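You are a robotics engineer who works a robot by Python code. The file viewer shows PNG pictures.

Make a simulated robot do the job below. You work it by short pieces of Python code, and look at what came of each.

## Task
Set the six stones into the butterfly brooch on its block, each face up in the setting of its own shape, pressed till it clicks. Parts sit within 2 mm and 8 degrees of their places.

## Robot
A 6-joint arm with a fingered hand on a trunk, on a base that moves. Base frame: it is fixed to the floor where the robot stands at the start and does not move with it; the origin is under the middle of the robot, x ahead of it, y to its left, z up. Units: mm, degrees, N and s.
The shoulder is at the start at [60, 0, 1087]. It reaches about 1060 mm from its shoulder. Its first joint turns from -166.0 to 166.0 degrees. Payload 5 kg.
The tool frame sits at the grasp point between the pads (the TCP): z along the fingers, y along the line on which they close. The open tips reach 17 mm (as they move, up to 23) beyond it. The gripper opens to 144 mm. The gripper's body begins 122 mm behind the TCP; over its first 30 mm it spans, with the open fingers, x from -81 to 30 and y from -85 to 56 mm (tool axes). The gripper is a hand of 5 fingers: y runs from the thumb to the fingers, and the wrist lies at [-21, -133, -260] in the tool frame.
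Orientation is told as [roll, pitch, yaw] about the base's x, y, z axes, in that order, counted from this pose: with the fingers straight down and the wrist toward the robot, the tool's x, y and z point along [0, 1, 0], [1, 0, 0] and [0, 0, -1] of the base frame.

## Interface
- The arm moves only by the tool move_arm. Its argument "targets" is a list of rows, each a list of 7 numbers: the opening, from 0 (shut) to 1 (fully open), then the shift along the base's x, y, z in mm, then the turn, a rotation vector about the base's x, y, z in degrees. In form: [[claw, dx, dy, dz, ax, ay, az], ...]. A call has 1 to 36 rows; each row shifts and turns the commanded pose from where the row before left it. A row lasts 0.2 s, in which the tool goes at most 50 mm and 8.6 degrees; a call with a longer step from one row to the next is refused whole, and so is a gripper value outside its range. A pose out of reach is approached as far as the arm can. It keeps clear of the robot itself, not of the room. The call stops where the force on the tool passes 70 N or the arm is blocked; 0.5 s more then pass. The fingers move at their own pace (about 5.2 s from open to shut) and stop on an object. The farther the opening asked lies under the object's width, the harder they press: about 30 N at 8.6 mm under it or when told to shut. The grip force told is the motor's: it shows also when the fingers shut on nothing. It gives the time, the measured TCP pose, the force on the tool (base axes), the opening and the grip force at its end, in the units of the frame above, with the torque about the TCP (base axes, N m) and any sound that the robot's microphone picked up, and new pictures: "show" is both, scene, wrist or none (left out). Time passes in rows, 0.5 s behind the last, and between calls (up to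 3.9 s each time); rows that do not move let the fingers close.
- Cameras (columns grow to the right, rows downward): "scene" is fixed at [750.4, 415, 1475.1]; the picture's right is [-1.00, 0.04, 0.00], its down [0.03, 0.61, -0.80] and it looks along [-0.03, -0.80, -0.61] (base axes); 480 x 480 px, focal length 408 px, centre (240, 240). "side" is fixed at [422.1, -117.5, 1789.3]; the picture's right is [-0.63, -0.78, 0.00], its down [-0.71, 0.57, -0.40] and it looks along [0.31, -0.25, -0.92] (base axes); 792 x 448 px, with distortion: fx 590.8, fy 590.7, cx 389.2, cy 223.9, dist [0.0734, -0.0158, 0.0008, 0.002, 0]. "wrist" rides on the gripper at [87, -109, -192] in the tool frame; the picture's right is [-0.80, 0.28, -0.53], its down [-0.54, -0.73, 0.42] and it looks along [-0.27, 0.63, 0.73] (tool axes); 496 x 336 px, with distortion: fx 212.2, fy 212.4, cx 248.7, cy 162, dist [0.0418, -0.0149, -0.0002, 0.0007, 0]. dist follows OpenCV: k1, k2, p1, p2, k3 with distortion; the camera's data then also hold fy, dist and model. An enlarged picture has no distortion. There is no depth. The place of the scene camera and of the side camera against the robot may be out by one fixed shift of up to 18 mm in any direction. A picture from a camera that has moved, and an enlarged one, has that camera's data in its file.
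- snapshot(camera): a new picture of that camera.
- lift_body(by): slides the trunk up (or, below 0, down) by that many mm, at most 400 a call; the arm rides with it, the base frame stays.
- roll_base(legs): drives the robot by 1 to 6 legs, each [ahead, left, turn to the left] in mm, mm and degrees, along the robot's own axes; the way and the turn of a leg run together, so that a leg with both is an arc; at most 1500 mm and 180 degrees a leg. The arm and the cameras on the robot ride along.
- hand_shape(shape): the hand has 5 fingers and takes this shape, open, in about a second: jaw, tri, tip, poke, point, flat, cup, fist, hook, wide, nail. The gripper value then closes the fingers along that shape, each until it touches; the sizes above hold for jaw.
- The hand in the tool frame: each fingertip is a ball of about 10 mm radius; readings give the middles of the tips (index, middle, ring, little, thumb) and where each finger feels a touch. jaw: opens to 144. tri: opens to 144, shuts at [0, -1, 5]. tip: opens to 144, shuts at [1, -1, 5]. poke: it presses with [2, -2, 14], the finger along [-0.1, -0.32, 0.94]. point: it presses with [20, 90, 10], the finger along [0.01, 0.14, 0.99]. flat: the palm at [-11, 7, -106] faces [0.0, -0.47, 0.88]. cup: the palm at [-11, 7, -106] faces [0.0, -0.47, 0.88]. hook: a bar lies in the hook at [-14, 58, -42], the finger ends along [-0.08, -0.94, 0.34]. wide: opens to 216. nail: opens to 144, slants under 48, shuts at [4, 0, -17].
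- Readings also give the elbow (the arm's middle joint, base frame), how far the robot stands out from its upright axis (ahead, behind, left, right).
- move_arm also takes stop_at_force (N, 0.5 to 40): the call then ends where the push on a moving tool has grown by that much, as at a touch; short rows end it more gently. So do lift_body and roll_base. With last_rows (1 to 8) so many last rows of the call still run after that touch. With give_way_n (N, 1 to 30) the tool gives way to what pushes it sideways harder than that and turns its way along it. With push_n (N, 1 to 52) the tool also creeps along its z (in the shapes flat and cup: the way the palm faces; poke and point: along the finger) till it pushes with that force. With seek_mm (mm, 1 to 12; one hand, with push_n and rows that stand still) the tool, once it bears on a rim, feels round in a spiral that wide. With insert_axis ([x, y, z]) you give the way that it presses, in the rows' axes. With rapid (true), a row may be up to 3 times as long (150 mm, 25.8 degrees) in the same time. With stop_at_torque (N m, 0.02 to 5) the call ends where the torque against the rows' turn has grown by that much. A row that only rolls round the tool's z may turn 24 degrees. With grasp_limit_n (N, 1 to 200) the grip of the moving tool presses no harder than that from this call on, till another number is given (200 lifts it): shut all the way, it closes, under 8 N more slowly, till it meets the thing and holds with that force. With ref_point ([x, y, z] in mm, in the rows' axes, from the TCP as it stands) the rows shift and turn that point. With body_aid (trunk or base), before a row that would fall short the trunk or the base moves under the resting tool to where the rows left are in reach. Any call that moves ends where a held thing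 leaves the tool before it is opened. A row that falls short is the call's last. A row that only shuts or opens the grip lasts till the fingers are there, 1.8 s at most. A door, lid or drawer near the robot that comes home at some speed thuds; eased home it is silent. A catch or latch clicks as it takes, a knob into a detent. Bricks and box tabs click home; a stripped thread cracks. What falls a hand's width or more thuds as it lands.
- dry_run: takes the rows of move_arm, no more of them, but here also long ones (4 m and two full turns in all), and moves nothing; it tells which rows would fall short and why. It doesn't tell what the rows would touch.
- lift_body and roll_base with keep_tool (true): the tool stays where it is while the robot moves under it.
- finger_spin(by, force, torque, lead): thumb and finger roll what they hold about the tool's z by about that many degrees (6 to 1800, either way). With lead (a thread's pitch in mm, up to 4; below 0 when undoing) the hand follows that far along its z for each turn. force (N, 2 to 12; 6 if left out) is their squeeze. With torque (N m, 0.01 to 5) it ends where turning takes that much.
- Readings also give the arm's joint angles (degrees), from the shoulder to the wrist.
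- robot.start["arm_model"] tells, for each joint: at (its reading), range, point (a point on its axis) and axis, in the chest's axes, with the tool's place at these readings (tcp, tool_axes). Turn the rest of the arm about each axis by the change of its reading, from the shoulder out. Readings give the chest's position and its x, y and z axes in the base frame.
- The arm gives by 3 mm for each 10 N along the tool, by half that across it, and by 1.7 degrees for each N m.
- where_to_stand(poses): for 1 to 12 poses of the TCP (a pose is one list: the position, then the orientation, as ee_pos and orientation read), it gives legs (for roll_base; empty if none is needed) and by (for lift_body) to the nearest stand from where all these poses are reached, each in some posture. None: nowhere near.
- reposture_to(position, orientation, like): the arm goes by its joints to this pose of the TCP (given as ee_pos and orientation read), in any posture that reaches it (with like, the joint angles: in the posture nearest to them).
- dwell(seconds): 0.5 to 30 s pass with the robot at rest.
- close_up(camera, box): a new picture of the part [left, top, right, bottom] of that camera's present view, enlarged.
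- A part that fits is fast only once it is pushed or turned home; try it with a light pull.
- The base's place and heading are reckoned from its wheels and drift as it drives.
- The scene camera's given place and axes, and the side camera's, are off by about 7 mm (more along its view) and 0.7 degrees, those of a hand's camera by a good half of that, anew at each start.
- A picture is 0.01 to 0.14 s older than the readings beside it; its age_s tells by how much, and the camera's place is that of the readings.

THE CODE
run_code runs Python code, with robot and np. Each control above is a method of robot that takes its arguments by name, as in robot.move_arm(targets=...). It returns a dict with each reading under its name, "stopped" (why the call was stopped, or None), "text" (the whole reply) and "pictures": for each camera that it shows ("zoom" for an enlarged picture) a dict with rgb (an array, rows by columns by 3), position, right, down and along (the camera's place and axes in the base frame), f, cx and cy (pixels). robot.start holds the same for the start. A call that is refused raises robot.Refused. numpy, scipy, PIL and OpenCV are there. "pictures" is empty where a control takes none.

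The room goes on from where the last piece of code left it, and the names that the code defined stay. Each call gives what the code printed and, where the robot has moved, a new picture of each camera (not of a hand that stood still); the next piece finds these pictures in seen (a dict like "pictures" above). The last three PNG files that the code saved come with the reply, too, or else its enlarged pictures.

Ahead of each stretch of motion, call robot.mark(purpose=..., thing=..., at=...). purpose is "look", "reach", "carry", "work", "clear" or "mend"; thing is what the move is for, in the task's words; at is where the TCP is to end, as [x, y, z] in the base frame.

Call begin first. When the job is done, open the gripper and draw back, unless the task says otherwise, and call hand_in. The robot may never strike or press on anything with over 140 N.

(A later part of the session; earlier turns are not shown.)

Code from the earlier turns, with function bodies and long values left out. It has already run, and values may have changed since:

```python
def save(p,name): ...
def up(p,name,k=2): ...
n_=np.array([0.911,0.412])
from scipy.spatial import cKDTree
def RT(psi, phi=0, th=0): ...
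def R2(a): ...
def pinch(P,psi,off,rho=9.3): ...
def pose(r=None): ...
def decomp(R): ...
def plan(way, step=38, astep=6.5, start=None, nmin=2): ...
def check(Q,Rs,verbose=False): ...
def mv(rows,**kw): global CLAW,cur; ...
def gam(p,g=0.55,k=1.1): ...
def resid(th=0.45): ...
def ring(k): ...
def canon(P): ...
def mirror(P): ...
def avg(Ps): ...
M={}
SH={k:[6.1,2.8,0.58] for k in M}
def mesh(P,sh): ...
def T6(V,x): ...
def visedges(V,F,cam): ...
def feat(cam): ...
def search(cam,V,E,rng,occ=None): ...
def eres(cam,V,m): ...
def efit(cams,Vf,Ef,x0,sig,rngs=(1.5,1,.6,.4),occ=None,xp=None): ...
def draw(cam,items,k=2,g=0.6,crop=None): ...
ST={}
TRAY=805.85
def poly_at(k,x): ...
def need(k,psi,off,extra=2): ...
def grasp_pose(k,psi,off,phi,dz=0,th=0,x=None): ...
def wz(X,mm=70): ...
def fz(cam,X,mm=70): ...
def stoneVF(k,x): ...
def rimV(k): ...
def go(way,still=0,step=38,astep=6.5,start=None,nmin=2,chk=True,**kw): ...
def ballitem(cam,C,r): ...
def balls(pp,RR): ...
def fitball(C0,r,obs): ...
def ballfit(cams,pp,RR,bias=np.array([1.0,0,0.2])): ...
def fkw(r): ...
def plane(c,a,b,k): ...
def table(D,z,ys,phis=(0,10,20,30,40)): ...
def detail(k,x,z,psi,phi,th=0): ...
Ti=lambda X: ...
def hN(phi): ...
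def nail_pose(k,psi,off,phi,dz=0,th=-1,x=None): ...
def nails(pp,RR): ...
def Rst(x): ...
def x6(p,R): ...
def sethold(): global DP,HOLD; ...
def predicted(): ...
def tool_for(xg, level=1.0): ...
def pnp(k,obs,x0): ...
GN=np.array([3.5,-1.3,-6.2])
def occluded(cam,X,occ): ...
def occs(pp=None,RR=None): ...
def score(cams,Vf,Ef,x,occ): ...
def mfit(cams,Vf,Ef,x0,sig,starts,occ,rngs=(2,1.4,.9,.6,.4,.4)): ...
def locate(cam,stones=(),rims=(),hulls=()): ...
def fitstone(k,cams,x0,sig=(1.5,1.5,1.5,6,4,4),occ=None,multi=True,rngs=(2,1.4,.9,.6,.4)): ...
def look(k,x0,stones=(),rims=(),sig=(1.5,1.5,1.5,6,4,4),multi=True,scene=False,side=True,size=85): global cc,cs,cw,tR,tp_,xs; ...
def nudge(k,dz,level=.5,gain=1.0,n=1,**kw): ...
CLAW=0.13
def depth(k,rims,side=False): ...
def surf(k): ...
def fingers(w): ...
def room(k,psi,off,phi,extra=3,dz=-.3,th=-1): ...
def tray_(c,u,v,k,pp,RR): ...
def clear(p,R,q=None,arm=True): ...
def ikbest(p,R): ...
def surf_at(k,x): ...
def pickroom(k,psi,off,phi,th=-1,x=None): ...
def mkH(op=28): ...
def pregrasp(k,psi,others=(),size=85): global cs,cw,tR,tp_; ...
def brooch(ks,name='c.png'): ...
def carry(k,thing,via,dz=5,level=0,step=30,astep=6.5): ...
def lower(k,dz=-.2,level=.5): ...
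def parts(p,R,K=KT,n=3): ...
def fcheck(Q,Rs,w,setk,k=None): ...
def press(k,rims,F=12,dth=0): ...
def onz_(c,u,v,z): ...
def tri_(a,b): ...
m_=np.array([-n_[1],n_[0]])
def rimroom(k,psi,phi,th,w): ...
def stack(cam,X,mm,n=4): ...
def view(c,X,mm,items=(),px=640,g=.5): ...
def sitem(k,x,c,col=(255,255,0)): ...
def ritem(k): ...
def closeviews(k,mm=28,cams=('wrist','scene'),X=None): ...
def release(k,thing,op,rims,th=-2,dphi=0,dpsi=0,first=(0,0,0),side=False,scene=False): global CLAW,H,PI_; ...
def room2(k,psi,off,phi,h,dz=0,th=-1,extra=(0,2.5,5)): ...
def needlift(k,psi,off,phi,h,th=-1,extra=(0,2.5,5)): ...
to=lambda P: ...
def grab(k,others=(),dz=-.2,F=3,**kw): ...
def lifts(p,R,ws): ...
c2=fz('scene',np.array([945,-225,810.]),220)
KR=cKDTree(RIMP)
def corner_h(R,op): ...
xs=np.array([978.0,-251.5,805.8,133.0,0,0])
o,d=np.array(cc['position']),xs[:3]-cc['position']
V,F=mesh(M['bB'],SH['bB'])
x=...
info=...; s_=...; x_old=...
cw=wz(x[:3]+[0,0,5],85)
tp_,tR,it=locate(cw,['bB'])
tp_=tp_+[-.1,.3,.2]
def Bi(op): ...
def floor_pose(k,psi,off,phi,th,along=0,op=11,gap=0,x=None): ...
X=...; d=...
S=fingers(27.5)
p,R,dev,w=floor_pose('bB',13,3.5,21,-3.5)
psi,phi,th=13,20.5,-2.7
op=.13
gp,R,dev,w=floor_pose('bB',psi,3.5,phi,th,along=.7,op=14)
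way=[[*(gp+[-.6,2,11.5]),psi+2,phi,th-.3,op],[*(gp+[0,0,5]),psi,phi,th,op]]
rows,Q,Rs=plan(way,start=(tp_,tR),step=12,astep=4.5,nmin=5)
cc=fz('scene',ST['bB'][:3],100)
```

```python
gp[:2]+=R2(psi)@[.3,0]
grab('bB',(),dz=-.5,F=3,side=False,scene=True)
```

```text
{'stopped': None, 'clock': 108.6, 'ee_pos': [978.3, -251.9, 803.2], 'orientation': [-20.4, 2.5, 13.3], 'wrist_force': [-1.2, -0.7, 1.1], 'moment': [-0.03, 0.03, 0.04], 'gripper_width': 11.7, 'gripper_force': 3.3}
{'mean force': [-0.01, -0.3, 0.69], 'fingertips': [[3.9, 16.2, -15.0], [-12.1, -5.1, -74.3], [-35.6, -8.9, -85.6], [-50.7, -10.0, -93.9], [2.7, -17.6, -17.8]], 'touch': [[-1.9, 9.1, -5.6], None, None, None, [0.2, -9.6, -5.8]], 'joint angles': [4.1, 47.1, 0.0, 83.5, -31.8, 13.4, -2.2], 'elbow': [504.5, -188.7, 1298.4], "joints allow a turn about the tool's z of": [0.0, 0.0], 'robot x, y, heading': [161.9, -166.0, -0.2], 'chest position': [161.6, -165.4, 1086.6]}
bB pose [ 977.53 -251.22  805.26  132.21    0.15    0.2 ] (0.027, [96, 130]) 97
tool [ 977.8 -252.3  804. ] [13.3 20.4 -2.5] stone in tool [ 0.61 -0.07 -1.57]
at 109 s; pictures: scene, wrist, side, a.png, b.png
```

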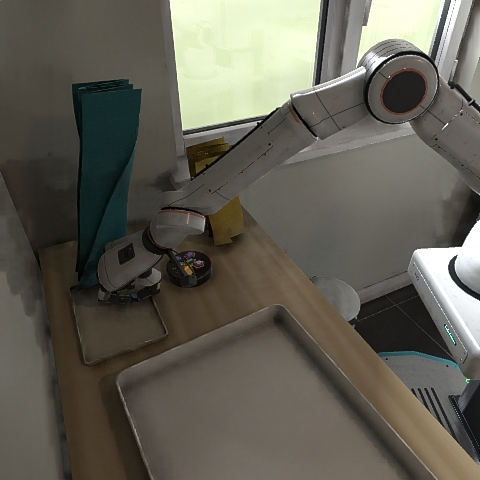

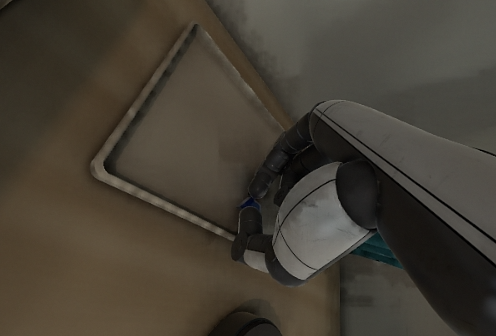

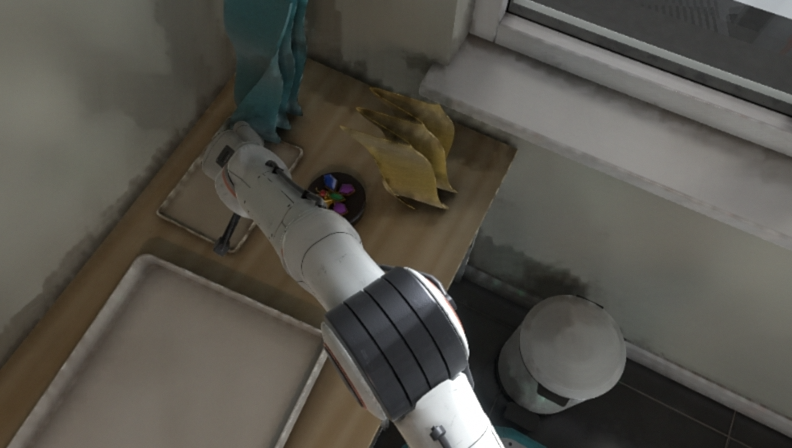

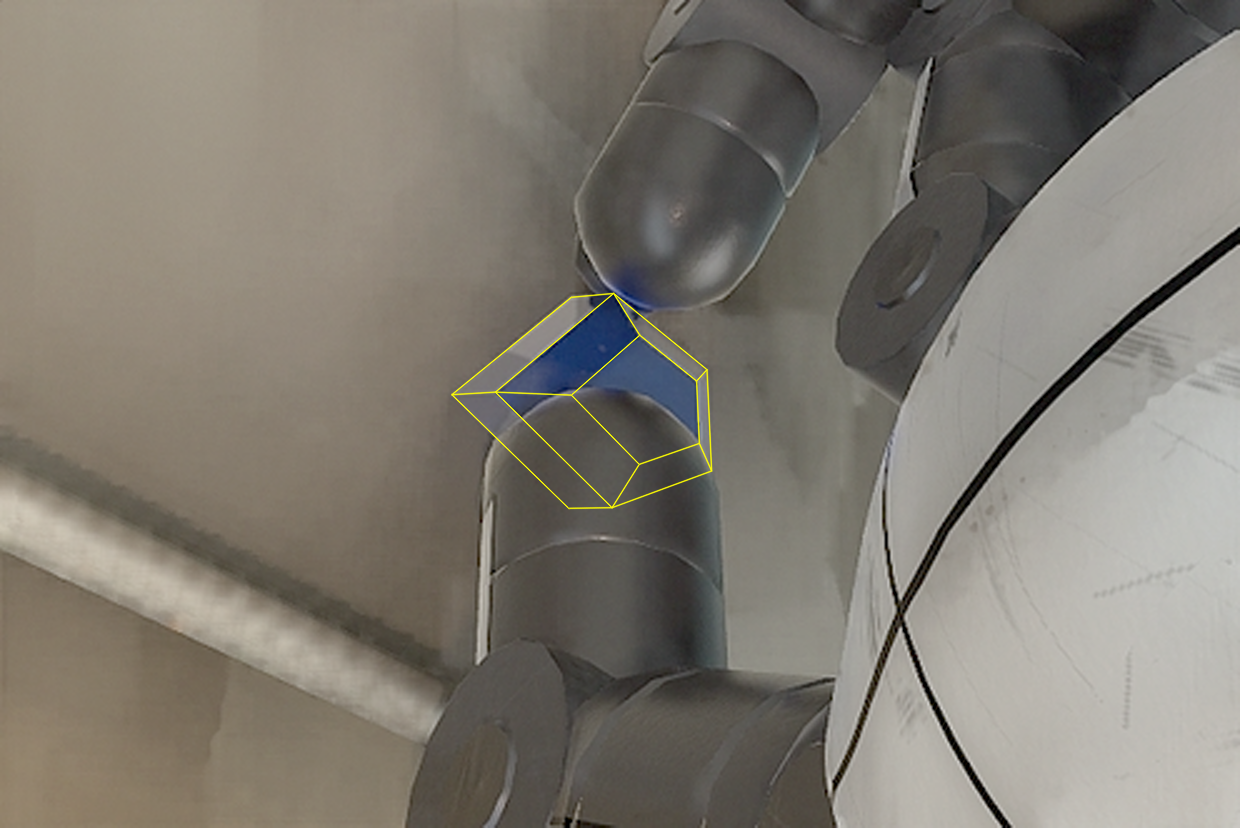

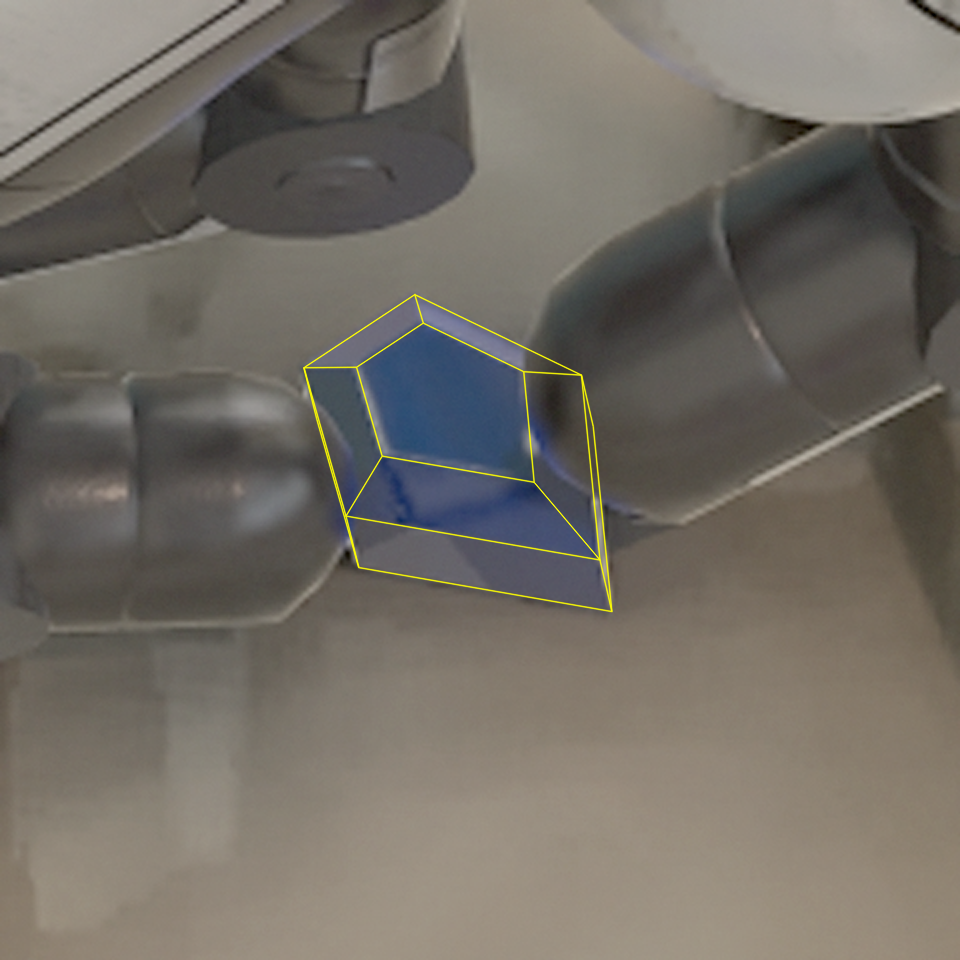

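```python
tp_,tR=pose();tp_=tp_+[-.4,.1,1.1];xs=np.array([977.5,-250.6,805.8,132.3,0,0]);sethold();H=mkH(12)
a0=decomp(tR);B0=tp_+tR@Bi(12);print(B0)
def viaB(dxy,a,dz=0):
    R=RT(*a);return [*(B0+[*dxy,dz]-R@Bi(12)),*a,0]
way=[viaB([4,12],[15,17,-2.3],-.2),viaB([4,26],[19,13,-1.5],-.2)]
rows,Q,Rs=plan(way,start=(tp_,tR),step=9,astep=4);check(Q,Rs,True)
S=fingers(20);print([round(float((KR.query(S[:,:3]@R.T+q[:3])[0]-S[:,3]-2.2).min()),1) for q,R in zip(Q,Rs)])
robot.mark(purpose='carry',thing='second blue stone',at=list(Q[-1,:3]))
mv(rows)
x0=predicted();x0[2]=805.8;x0[4:]=0
look('bB',x0,size=85,sig=(1.5,1.5,.5,4,4,4),side=False,scene=True)
```

```text
[ 985.8 -239.   804.9]
[ 978. -252.  804.] {'y': 89, 't': 14, 'w': 104, 'b': 102, 'e': 0} [  4.  47.   0.  83. -31.  14.  -3.]
[ 980. -247.  804.] {'y': 87, 't': 15, 'w': 100, 'b': 106, 'e': 0} [  4.  48.   0.  82. -23.  14. -11.]
[ 982. -240.  803.] {'y': 82, 't': 18, 'w': 96, 'b': 111, 'e': 0} [  5.  48.   0.  82. -10.  14. -24.]
[ 983. -232.  803.] {'y': 75, 't': 21, 'w': 93, 'b': 116, 'e': 0} [  6.  48.   0.  81.   5.  15. -40.]
[ 983. -226.  803.] {'y': 69, 't': 24, 'w': 92, 'b': 120, 'e': 0} [  6.  48.   0.  81.  15.  17. -51.]
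{'y': 69.1, 't': 13.7, 'w': 91.5, 'b': 102.1, 'e': 0.0} 4 rows
[1.3, 2.5, 2.2, 1.9, 1.9]
{'stopped': None, 'clock': 109.8, 'ee_pos': [982.4, -226.0, 802.9], 'orientation': [-13.3, 1.8, 18.8], 'wrist_force': [0.5, -0.4, 2.5], 'moment': [-0.07, 0.05, -0.02], 'gripper_width': 11.7, 'gripper_force': 2.8}
{'fingertips': [[3.9, 16.2, -15.0], [-11.3, -5.2, -76.2], [-35.6, -8.9, -85.6], [-52.2, -10.3, -94.2], [2.7, -17.6, -17.8]], 'touch': [[-2.1, 8.9, -6.3], None, None, None, [0.3, -10.7, -7.0]], 'joint angles': [5.8, 48.2, 0.0, 80.6, 12.5, 17.0, -48.3], 'elbow': [507.1, -196.1, 1296.3], "joints allow a turn about the tool's z of": [0.0, -60.0], 'robot x, y, heading': [161.9, -166.0, -0.2], 'chest position': [161.5, -165.5, 1086.6]}
bB pose [ 981.96 -226.42  804.14  137.82    5.64    3.64] (0.05, [84, 113]) 66
tool [ 981.9 -226.4  803.7] [18.8 13.3 -1.8] stone in tool [-0.14  0.03 -0.42]
at 110 s; pictures: scene, wrist, side, a.png, b.png
```

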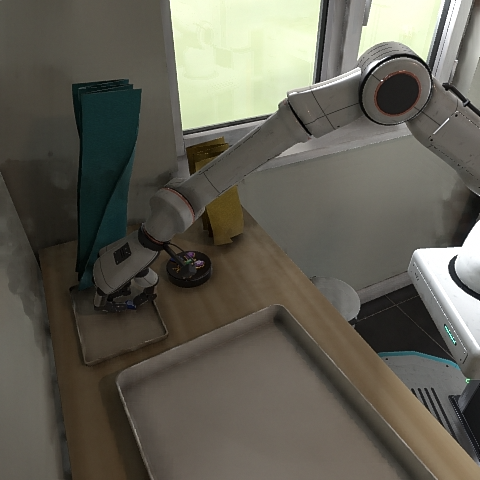

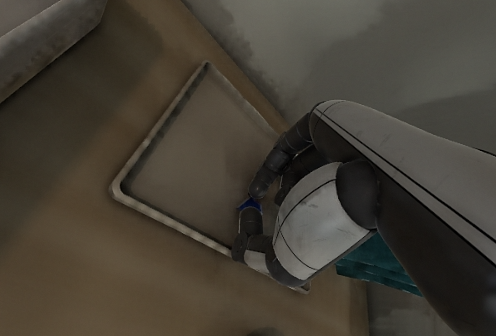

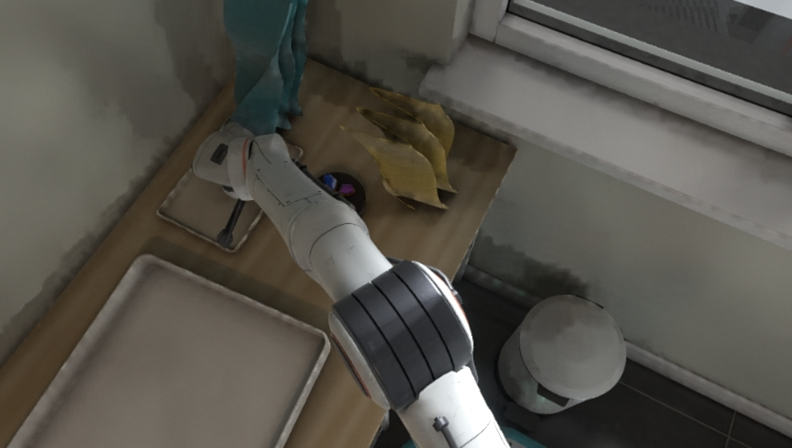

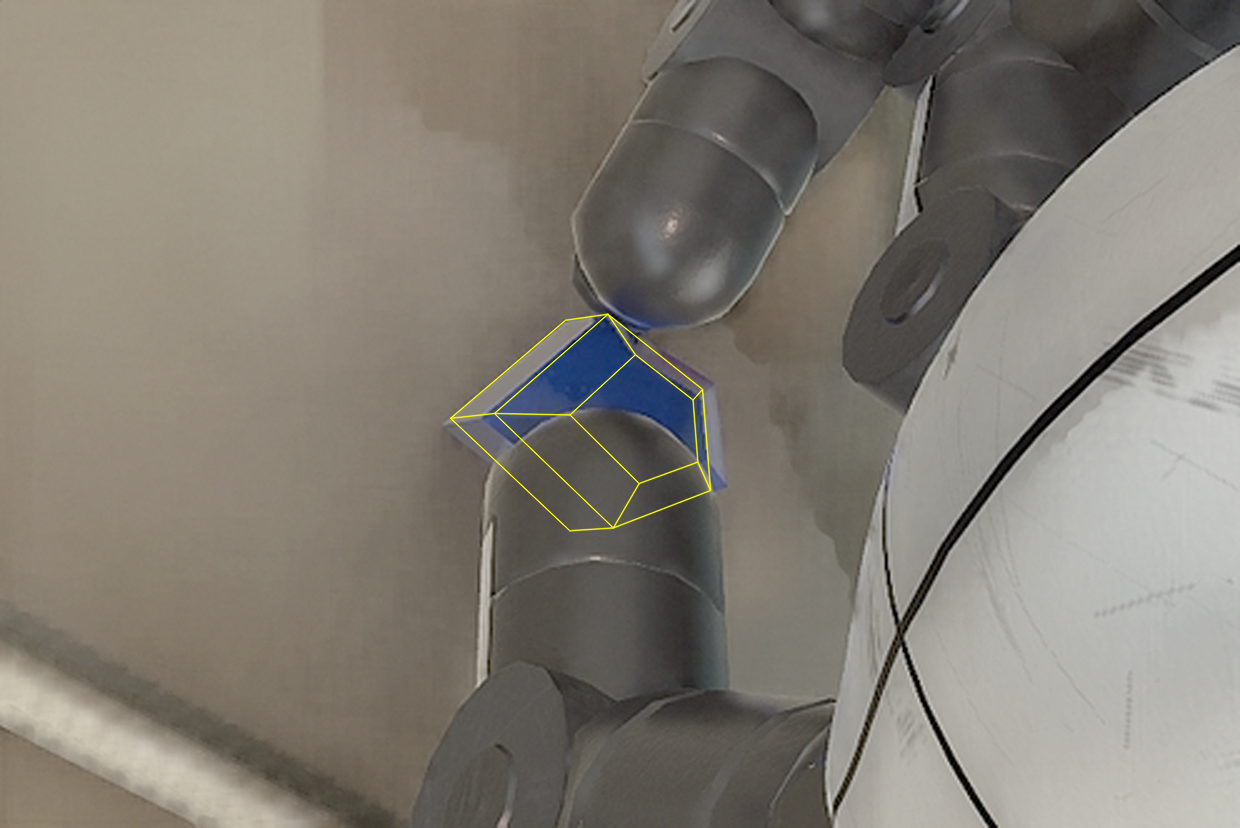

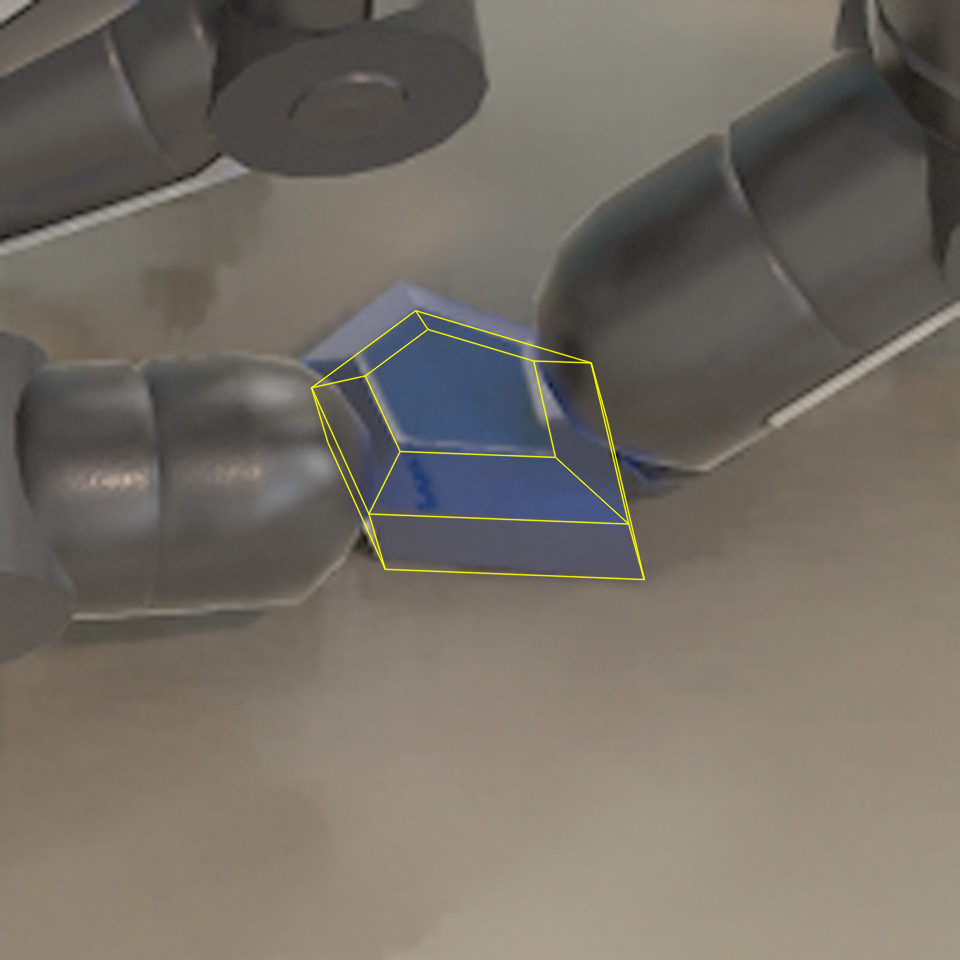

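```python
def ontray(k,x0,cams=('scene',),ref=True,size=85):
    global xs,tp_,tR,cw
    C=[stack(c,np.array(x0[:3]),80,2) for c in cams];V,F=mesh(M[k],SH[k]);x0=np.r_[x0[:2],805.8,x0[3],.2,0]
    pp,RR=pose();st=[np.r_[a,b,0,c,0,0] for a in(-1.2,0,1.2) for b in(-1.5,0,1.5) for c in(-2.5,2.5)]
    xs,info,s_=mfit(C,lambda x,i:T6(V,x),lambda V,c:visedges(V,F,c),x0,(2,2,.01,4,.05,.05),st,occs(pp+[-.4,0,1],RR),(1.4,.9,.6,.4));print('stone',xs,info,round(s_))
    if cams==('scene',): xs[:2]+=[-.15,.4];xs[3]+=.3
    ST[k]=xs.copy();cw=wz(xs[:3]+[0,0,5],size);tp_,tR,it=locate(cw,[k]);print('tool',tp_,decomp(tR),'stone in tool',tR.T@(xs[:3]-tp_))
    save(draw(cw,[it],2),'a.png')
    for c,n in zip(C,'bc'): save(view(c,xs[:3]+[0,0,5],55,[sitem(k,xs,c)]),n+'.png')
ontray('bB',np.array([982,-224.5,805.8,137.5]))
print('A heights',[round(float((tp_+tR@a)[2]-TRAY),1) for a in([-1.2,9,-6.7],[-1,-10,-6.7])])
sethold()
xg=np.array([*(n_*792+m_*-550),TRAY+1.2,181,.2,0]);p1,R1_=tool_for(xg,0);a1=decomp(R1_);a0=decomp(tR);print(xg,p1,a1)
way=[[*(tp_+[-2,4,5]),a0[0]+2.5,*a0[1:],0],[*((tp_+p1)/2+[1,1,8]),(a0[0]+a1[0])/2,*a0[1:],0],[*(p1+[2,-3,4.5]),a1[0]-2.5,*a1[1:],0],[*p1,*a1,0]]
rows,Q,Rs=plan(way,start=(tp_,tR),step=30,astep=6);check(Q,Rs,True)
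S=fingers(20);print([round(float((KR.query(S[:,:3]@R.T+q[:3])[0]-S[:,3]-2.2).min()),1) for q,R in zip(Q,Rs)])
print(robot.dry_run(targets=rows)['text'])
```

```text
stone [ 982.75 -227.02  805.8   138.75    0.2    -0.  ] (0.02, [128]) 57
tool correction [ 0.23 -0.46  1.56 -0.01  0.   -0.  ] (0.004, [98]) 62
tool [ 982.63 -226.46  804.46] [18.8 13.3 -1.8] stone in tool [-0.45 -0.12 -1.27]
A heights [5.1, 5.7]
[ 948.11 -174.75  807.05  181.      0.2     0.  ] [ 948.03 -174.61  805.71] [60.75 13.4  -1.7 ]
[ 983. -226.  804.] {'y': 71, 't': 24, 'w': 92, 'b': 121, 'e': 0} [  6.  48.   0.  81.  13.  17. -49.]
[ 982. -224.  808.] {'y': 70, 't': 27, 'w': 92, 'b': 124, 'e': 0} [  6.  48.   0.  81.  15.  18. -53.]
[ 980. -221.  810.] {'y': 68, 't': 31, 'w': 93, 'b': 126, 'e': 0} [  6.  47.   0.  81.  20.  19. -60.]
[ 977. -216.  811.] {'y': 65, 't': 38, 'w': 95, 'b': 128, 'e': 0} [  7.  47.   0.  82.  27.  20. -71.]
[ 973. -209.  812.] {'y': 60, 't': 48, 'w': 98, 'b': 130, 'e': 0} [  7.  47.   0.  82.  33.  23. -82.]
[ 969. -203.  813.] {'y': 55, 't': 58, 'w': 102, 'b': 121, 'e': 0} [  8.  47.   0.  82.  37.  27. -93.]
[ 964. -196.  813.] {'y': 50, 't': 69, 'w': 107, 'b': 110, 'e': 0} [   8.   47.    0.   82.   39.   31. -101.]
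[ 959. -190.  813.] {'y': 46, 't': 78, 'w': 112, 'b': 98, 'e': 0} [   8.   47.    0.   81.   40.   35. -109.]
[ 955. -184.  812.] {'y': 42, 't': 75, 'w': 117, 'b': 87, 'e': 0} [   9.   48.    0.   81.   40.   39. -115.]
[ 951. -179.  811.] {'y': 40, 't': 73, 'w': 119, 'b': 79, 'e': 0} [   9.   48.    0.   80.   39.   42. -119.]
[ 949. -176.  809.] {'y': 38, 't': 72, 'w': 119, 'b': 73, 'e': 0} [   9.   48.    0.   80.   39.   44. -122.]
[ 948. -175.  806.] {'y': 38, 't': 72, 'w': 119, 'b': 70, 'e': 0} [   9.   49.    0.   79.   39.   45. -123.]
{'y': 37.7, 't': 24.0, 'w': 91.7, 'b': 69.7, 'e': 0.0} 11 rows
[4.0, 7.2, 9.2, 10.5, 11.8, 12.5, 12.3, 11.4, 10.2, 9.0, 7.2, 4.4]
every row is in reach
fingertips at the last pose, as now bent (base frame): [[950.0, -156.0, 817.0], [942.0, -174.0, 880.0], [958.0, -187.0, 894.0], [970.0, -194.0, 907.0], [934.0, -186.0, 821.0]]
at 110 s; pictures: scene, wrist, side, a.png, b.png
```

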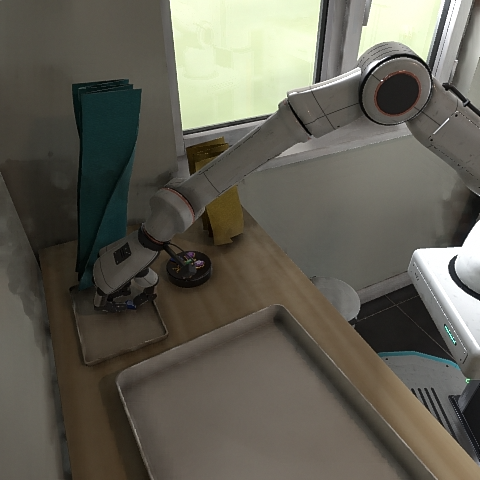

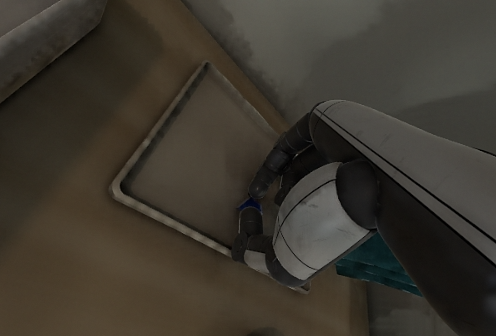

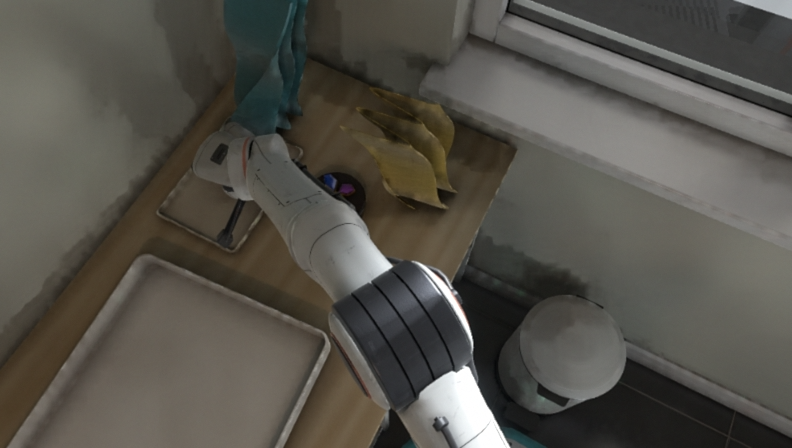

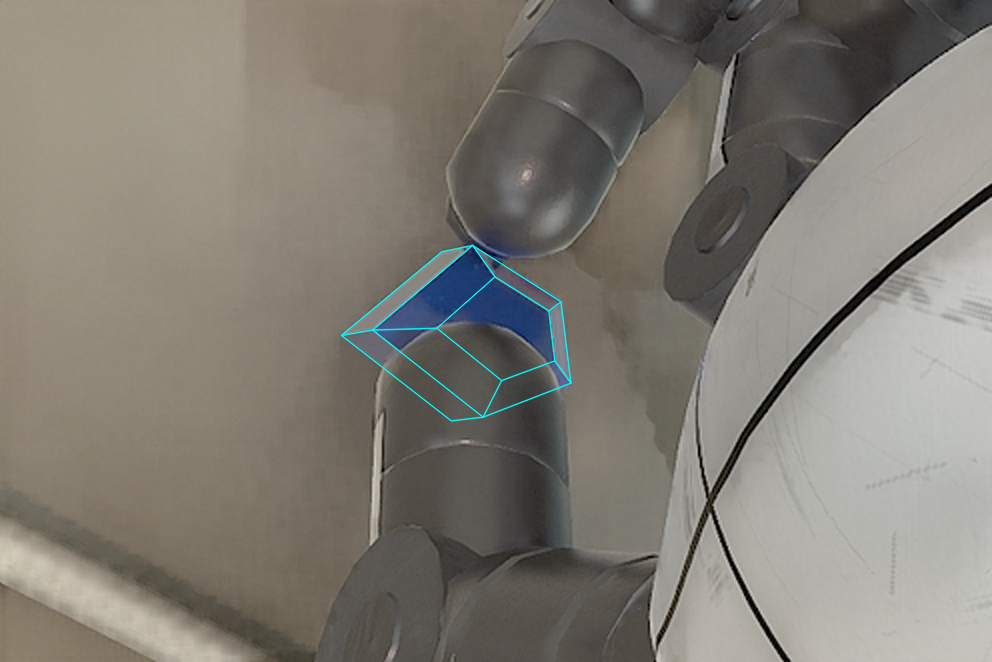

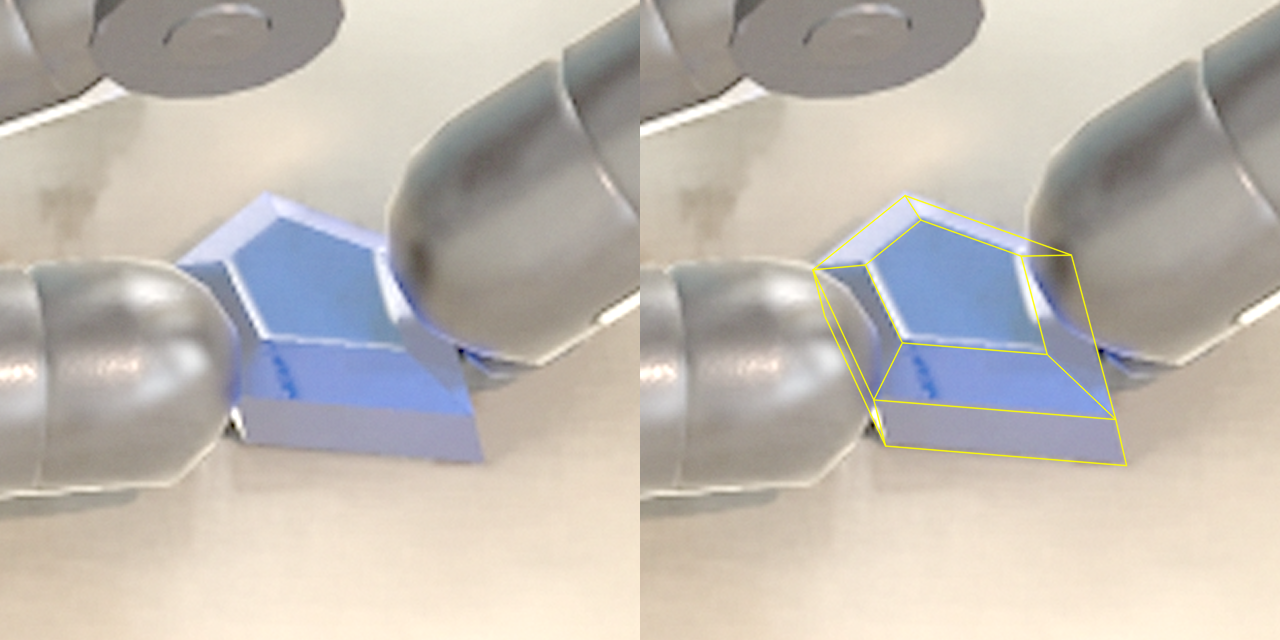

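```python
p1[2]=tp_[2]
way=[[*p1,a1[0],*a0[1:],0]]
rows,Q,Rs=plan(way,start=(tp_,tR),step=30,astep=6);check(Q,Rs)
print([round(float((KR.query(S[:,:3]@R.T+q[:3])[0]-S[:,3]-2.2).min()),1) for q,R in zip(Q,Rs)])
robot.mark(purpose='carry',thing='second blue stone (turned on the tray for a regrip)',at=list(p1))
r_=mv(rows,push_n=2.5)
ontray('bB',predicted())
```

```text
{'y': 37.9, 't': 24.0, 'w': 91.7, 'b': 69.5, 'e': 0.0} 9 rows
[4.0, 3.6, 3.7, 3.9, 4.3, 4.0, 3.6, 3.4, 3.4, 3.4]
{'stopped': None, 'clock': 112.1, 'ee_pos': [949.3, -175.2, 803.5], 'orientation': [-13.5, 1.5, 60.9], 'wrist_force': [2.8, -1.8, 6.2], 'moment': [-0.02, 0.06, 0.05], 'gripper_width': 12.3, 'gripper_force': 3.1}
{'fingertips': [[3.9, 16.2, -15.0], [-11.3, -5.2, -76.2], [-35.6, -8.9, -85.6], [-52.2, -10.3, -94.2], [2.7, -18.1, -18.3]], 'touch': [[-1.7, 8.9, -7.4], None, None, None, [-1.7, -9.9, -6.7]], 'joint angles': [9.0, 49.4, 0.0, 78.7, 39.3, 44.7, -123.7], 'elbow': [510.7, -214.9, 1288.1], "joints allow a turn about the tool's z of": [30.0, -60.0], 'robot x, y, heading': [161.9, -166.0, -0.2], 'chest position': [161.4, -165.6, 1086.6]}
stone [ 952.09 -176.13  805.8  -179.83    0.2     0.  ] (0.013, [97]) 49
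tool correction [ 0.11 -0.31  1.37 -0.    0.    0.02] (0.025, [96]) 56
tool [ 949.41 -175.51  804.87] [60.92 13.5  -1.5 ] stone in tool [-2.48  1.01 -0.39]
at 112 s; pictures: scene, wrist, side, a.png, b.png
```

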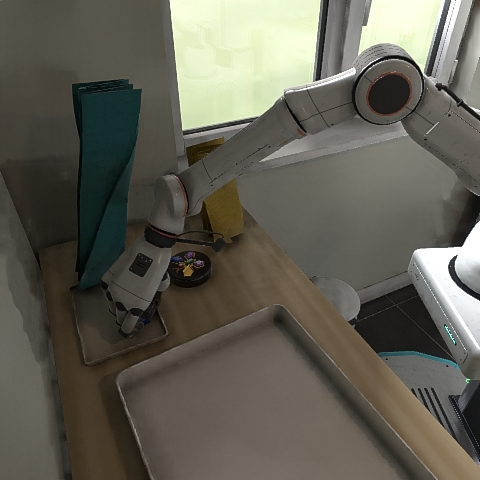

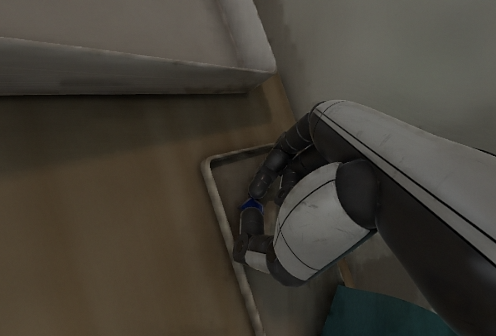

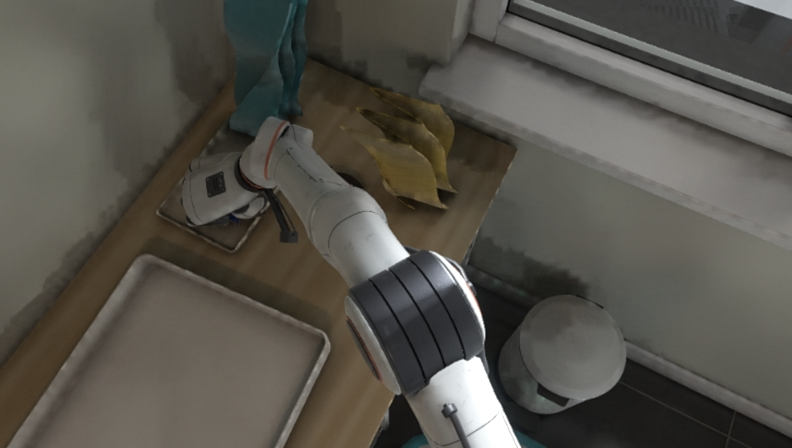

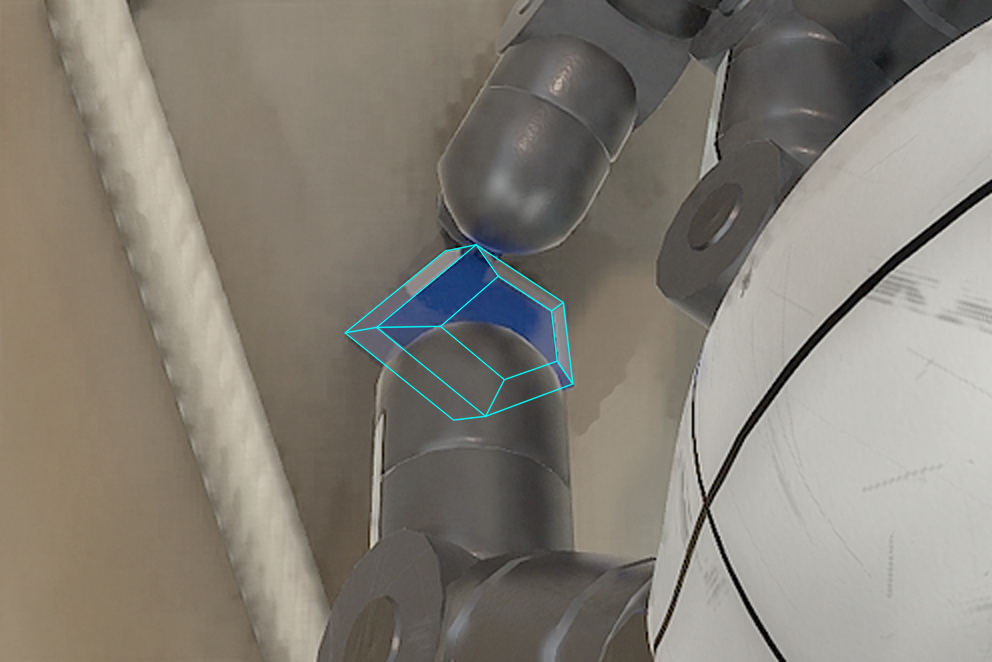

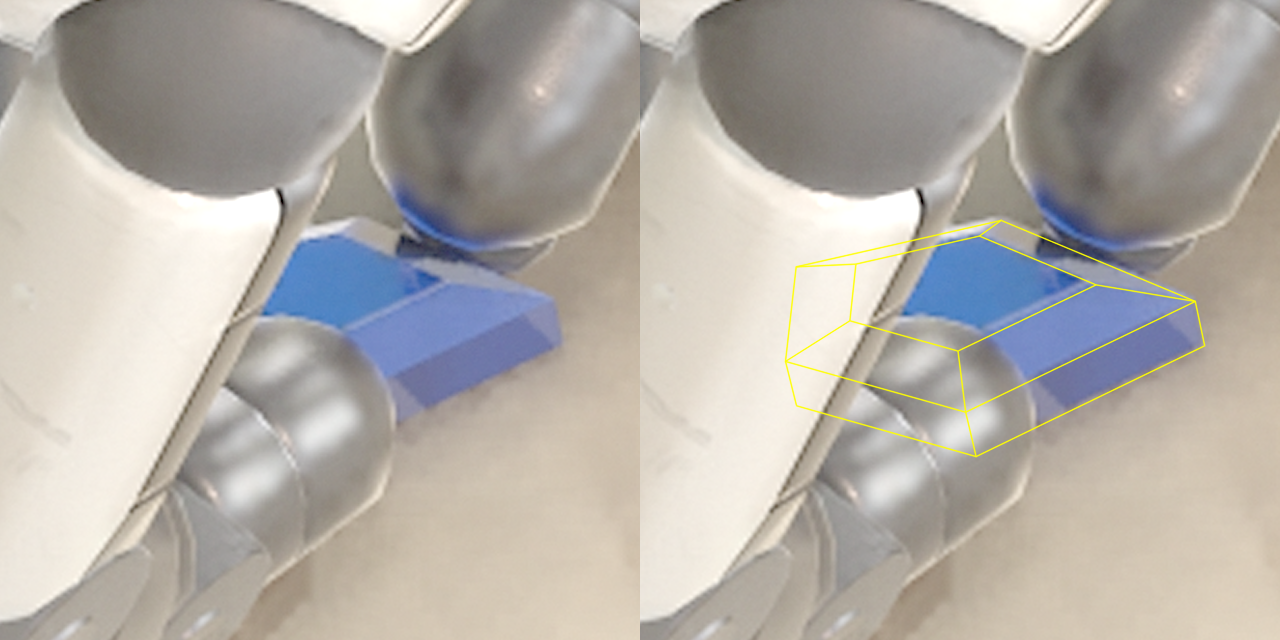

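```python
ST['bB'][3]%=360
psi,phi,th=ST['bB'][3]+108.2-360,9,-1;op=.145
gp,R,dev,w=floor_pose('bB',psi,3.3,phi,th,op=12,gap=.5);print(psi,gp,dev,w)
print(((np.c_[poly_at('bB',ST['bB']),[TRAY+3.7]*5]-gp)@R).round(1),'A',[round(float((gp+R@a)[2]-TRAY),1) for a in([-1.4,9,-6.7],[-1.2,-10,-6.7])])
H=mkH(21);a0=decomp(tR);st=tp_+[.4,-.3,1.2]
CL0=CLAW;CLAW=op
way=[[*(st+[0,0,12]),a0[0]-4,12.5,-1.5,op],[*((st+gp)/2+[0,0,17]),0,8,-2,op],[*(gp+[0,0,14]),psi+4,phi,th,op],[*(gp+[0,0,5.5]),psi,phi,th,op]]
rows,Q,Rs=plan(way,start=(st,tR),step=30,astep=8);check(Q,Rs,True);CLAW=CL0
S=fingers(29.5);T=cKDTree(surf_at('bB',ST['bB']))
print([round(float((KR.query(S[:,:3]@R.T+q[:3])[0]-S[:,3]-2.2).min()),1) for q,R in zip(Q,Rs)])
print([round(float((T.query(S[:,:3]@R.T+q[:3])[0]-S[:,3]).min()),1) for q,R in zip(Q,Rs)])
print(robot.dry_run(targets=rows)['text'])
```

```text
-71.3314025033456 [ 950.73 -176.96  802.6 ] 14.061743015472475 20.284033155904613
[[-18.5  -6.9  -4. ]
 [ -4.9   8.5  -6.4]
 [ 12.4   9.7  -9.2]
 [ 15.   -0.6  -9.4]
 [  1.9 -11.9  -7.1]] A [3.4, 3.7]
[ 950. -176.  806.] {'y': 36, 't': 70, 'w': 118, 'b': 70, 'e': 0} [   9.   49.    0.   79.   39.   45. -124.]
[ 950. -176.  811.] {'y': 37, 't': 69, 'w': 118, 'b': 72, 'e': 0} [   9.   48.    0.   79.   39.   45. -122.]
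[ 950. -176.  817.] {'y': 39, 't': 68, 'w': 118, 'b': 74, 'e': 0} [   9.   48.    0.   79.   38.   44. -119.]
[ 950. -176.  818.] {'y': 42, 't': 71, 'w': 118, 'b': 77, 'e': 0} [   9.   47.    0.   80.   38.   42. -116.]
[ 950. -176.  819.] {'y': 46, 't': 75, 'w': 115, 'b': 80, 'e': 0} [   8.   47.    0.   81.   39.   40. -112.]
[ 950. -176.  819.] {'y': 50, 't': 81, 'w': 112, 'b': 84, 'e': 0} [   8.   46.    0.   82.   39.   37. -107.]
[ 950. -176.  820.] {'y': 57, 't': 88, 'w': 108, 'b': 90, 'e': 0} [   7.   45.    0.   83.   39.   34. -101.]
[ 950. -176.  820.] {'y': 65, 't': 85, 'w': 104, 'b': 95, 'e': 0} [  6.  44.   0.  85.  38.  29. -93.]
[ 950. -176.  821.] {'y': 75, 't': 80, 'w': 101, 'b': 102, 'e': 0} [  5.  44.   0.  86.  35.  25. -82.]
[ 950. -176.  821.] {'y': 87, 't': 76, 'w': 99, 'b': 107, 'e': 0} [  4.  43.   0.  87.  29.  21. -67.]
[ 950. -176.  821.] {'y': 101, 't': 73, 'w': 97, 'b': 102, 'e': 0} [  3.  42.   0.  88.  17.  17. -47.]
[ 950. -176.  821.] {'y': 115, 't': 71, 'w': 97, 'b': 97, 'e': 0} [  2.  42.   0.  88.  -2.  16. -21.]
[ 950. -176.  821.] {'y': 130, 't': 70, 'w': 98, 'b': 93, 'e': 0} [  0.  42.   0.  88. -22.  17.   5.]
[ 950. -176.  821.] {'y': 145, 't': 70, 'w': 100, 'b': 89, 'e': 0} [ -1.  42.   0.  88. -37.  20.  25.]
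[ 950. -176.  821.] {'y': 161, 't': 71, 'w': 103, 'b': 85, 'e': 0} [ -3.  43.   0.  87. -47.  26.  39.]
[ 950. -177.  821.] {'y': 176, 't': 73, 'w': 107, 'b': 81, 'e': 0} [ -4.  44.   0.  85. -54.  32.  49.]
[ 950. -177.  821.] {'y': 183, 't': 76, 'w': 112, 'b': 78, 'e': 0} [ -5.  46.   0.  82. -57.  39.  55.]
[ 951. -177.  821.] {'y': 187, 't': 79, 'w': 112, 'b': 75, 'e': 0} [ -7.  47.   0.  79. -59.  46.  60.]
[ 951. -177.  820.] {'y': 188, 't': 75, 'w': 92, 'b': 72, 'e': 0} [ -7.  49.   0.  76. -61.  53.  63.]
[ 951. -177.  820.] {'y': 186, 't': 72, 'w': 75, 'b': 71, 'e': 0} [ -8.  51.   0.  72. -61.  59.  65.]
[ 951. -177.  819.] {'y': 186, 't': 70, 'w': 61, 'b': 70, 'e': 0} [ -9.  53.   0.  68. -62.  65.  66.]
[ 951. -177.  818.] {'y': 186, 't': 68, 'w': 49, 'b': 70, 'e': 0} [ -9.  55.   0.  65. -62.  71.  67.]
[ 951. -177.  818.] {'y': 186, 't': 68, 'w': 40, 'b': 70, 'e': 0} [ -9.  57.   0.  62. -63.  75.  68.]
[ 951. -177.  817.] {'y': 186, 't': 68, 'w': 33, 'b': 71, 'e': 0} [ -9.  59.   0.  59. -63.  79.  68.]
[ 951. -177.  816.] {'y': 187, 't': 68, 'w': 29, 'b': 71, 'e': 0} [ -9.  60.   0.  57. -63.  81.  68.]
[ 951. -177.  812.] {'y': 189, 't': 69, 'w': 25, 'b': 71, 'e': 0} [ -9.  61.   0.  55. -64.  83.  69.]
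[ 951. -177.  808.] {'y': 190, 't': 70, 'w': 23, 'b': 71, 'e': 0} [ -9.  62.   0.  54. -64.  84.  69.]
{'y': 35.7, 't': 67.5, 'w': 23.1, 'b': 70.1, 'e': 0.0} 26 rows
[3.6, 8.1, 11.8, 12.7, 13.0, 13.3, 13.6, 14.0, 14.5, 15.1, 15.8, 16.6, 17.5, 18.6, 19.9, 21.6, 23.2, 22.7, 21.5, 20.6, 19.8, 19.1, 18.5, 18.0, 17.0, 13.6, 10.3]
[3.6, 5.8, 10.3, 11.6, 12.1, 12.5, 12.7, 12.8, 12.8, 12.6, 12.4, 12.3, 12.3, 12.3, 12.4, 12.2, 11.9, 11.6, 11.4, 11.3, 11.1, 11.0, 10.9, 10.6, 9.8, 6.7, 4.7]
every row is in reach
fingertips at the last pose, as now bent (base frame): [[961.0, -189.0, 815.0], [948.0, -172.0, 878.0], [927.0, -176.0, 891.0], [912.0, -180.0, 902.0], [949.0, -157.0, 819.0]]
at 112 s; pictures: scene, wrist, side
```

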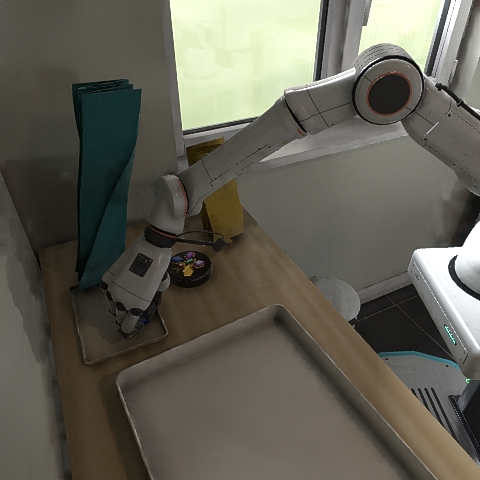

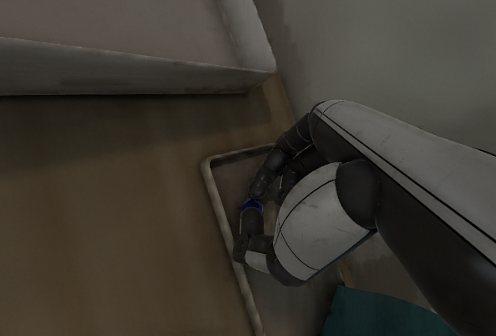

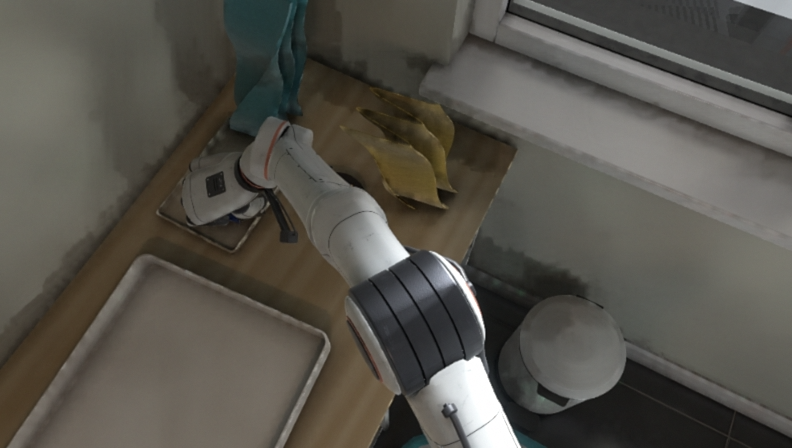

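```python
CLAW=op
way[1][4:6]=[5,-3]
rows,Q,Rs=plan(way,start=(st,tR),step=30,astep=8.2);check(Q,Rs)
robot.mark(purpose='clear',thing='second blue stone',at=list(st))
mv([[op,*(st-tp_),0,0,0],[op,0,0,0,0,0,0]],grasp_limit_n=200) if False else None
robot.mark(purpose='reach',thing='second blue stone',at=list(gp))
mv([[op,*(st-tp_),0,0,0],[op,0,0,0,0,0,0]]+rows,grasp_limit_n=3)
ontray('bB',ST['bB'],cams=('side','scene'))
```

```text
{'y': 35.7, 't': 63.4, 'w': 23.1, 'b': 70.2, 'e': 0.0} 25 rows
{'stopped': None, 'clock': 117.9, 'ee_pos': [948.9, -175.1, 803.2], 'orientation': [-8.5, 1.1, -71.3], 'wrist_force': [0.1, -0.1, -0.4], 'moment': [-0.01, 0.01, -0.03], 'gripper_width': 21.3, 'gripper_force': 0.1}
{'fingertips': [[3.9, 20.8, -16.3], [-12.0, -6.0, -67.5], [-34.7, -10.4, -79.0], [-52.0, -11.4, -87.9], [2.8, -22.1, -17.6]], 'joint angles': [-9.4, 61.8, 0.0, 55.4, -63.2, 82.4, 70.8], 'elbow': [544.7, -112.1, 1222.8], "joints allow a turn about the tool's z of": [20.0, -60.0], 'robot x, y, heading': [161.9, -166.0, -0.2], 'chest position': [161.2, -163.8, 1087.5]}
stone [ 952.16 -175.57  805.8   180.      0.2     0.02] (0.037, [85, 43]) 45
tool correction [ 0.79  0.46  0.34 -0.    0.06  0.04] (0.034, [170]) 85
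tool [ 949.69 -174.64  803.54] [-71.26   8.55  -1.12] stone in tool [ 1.68  1.63 -2.58]
at 118 s; pictures: scene, wrist, side, a.png, b.png, c.png
```

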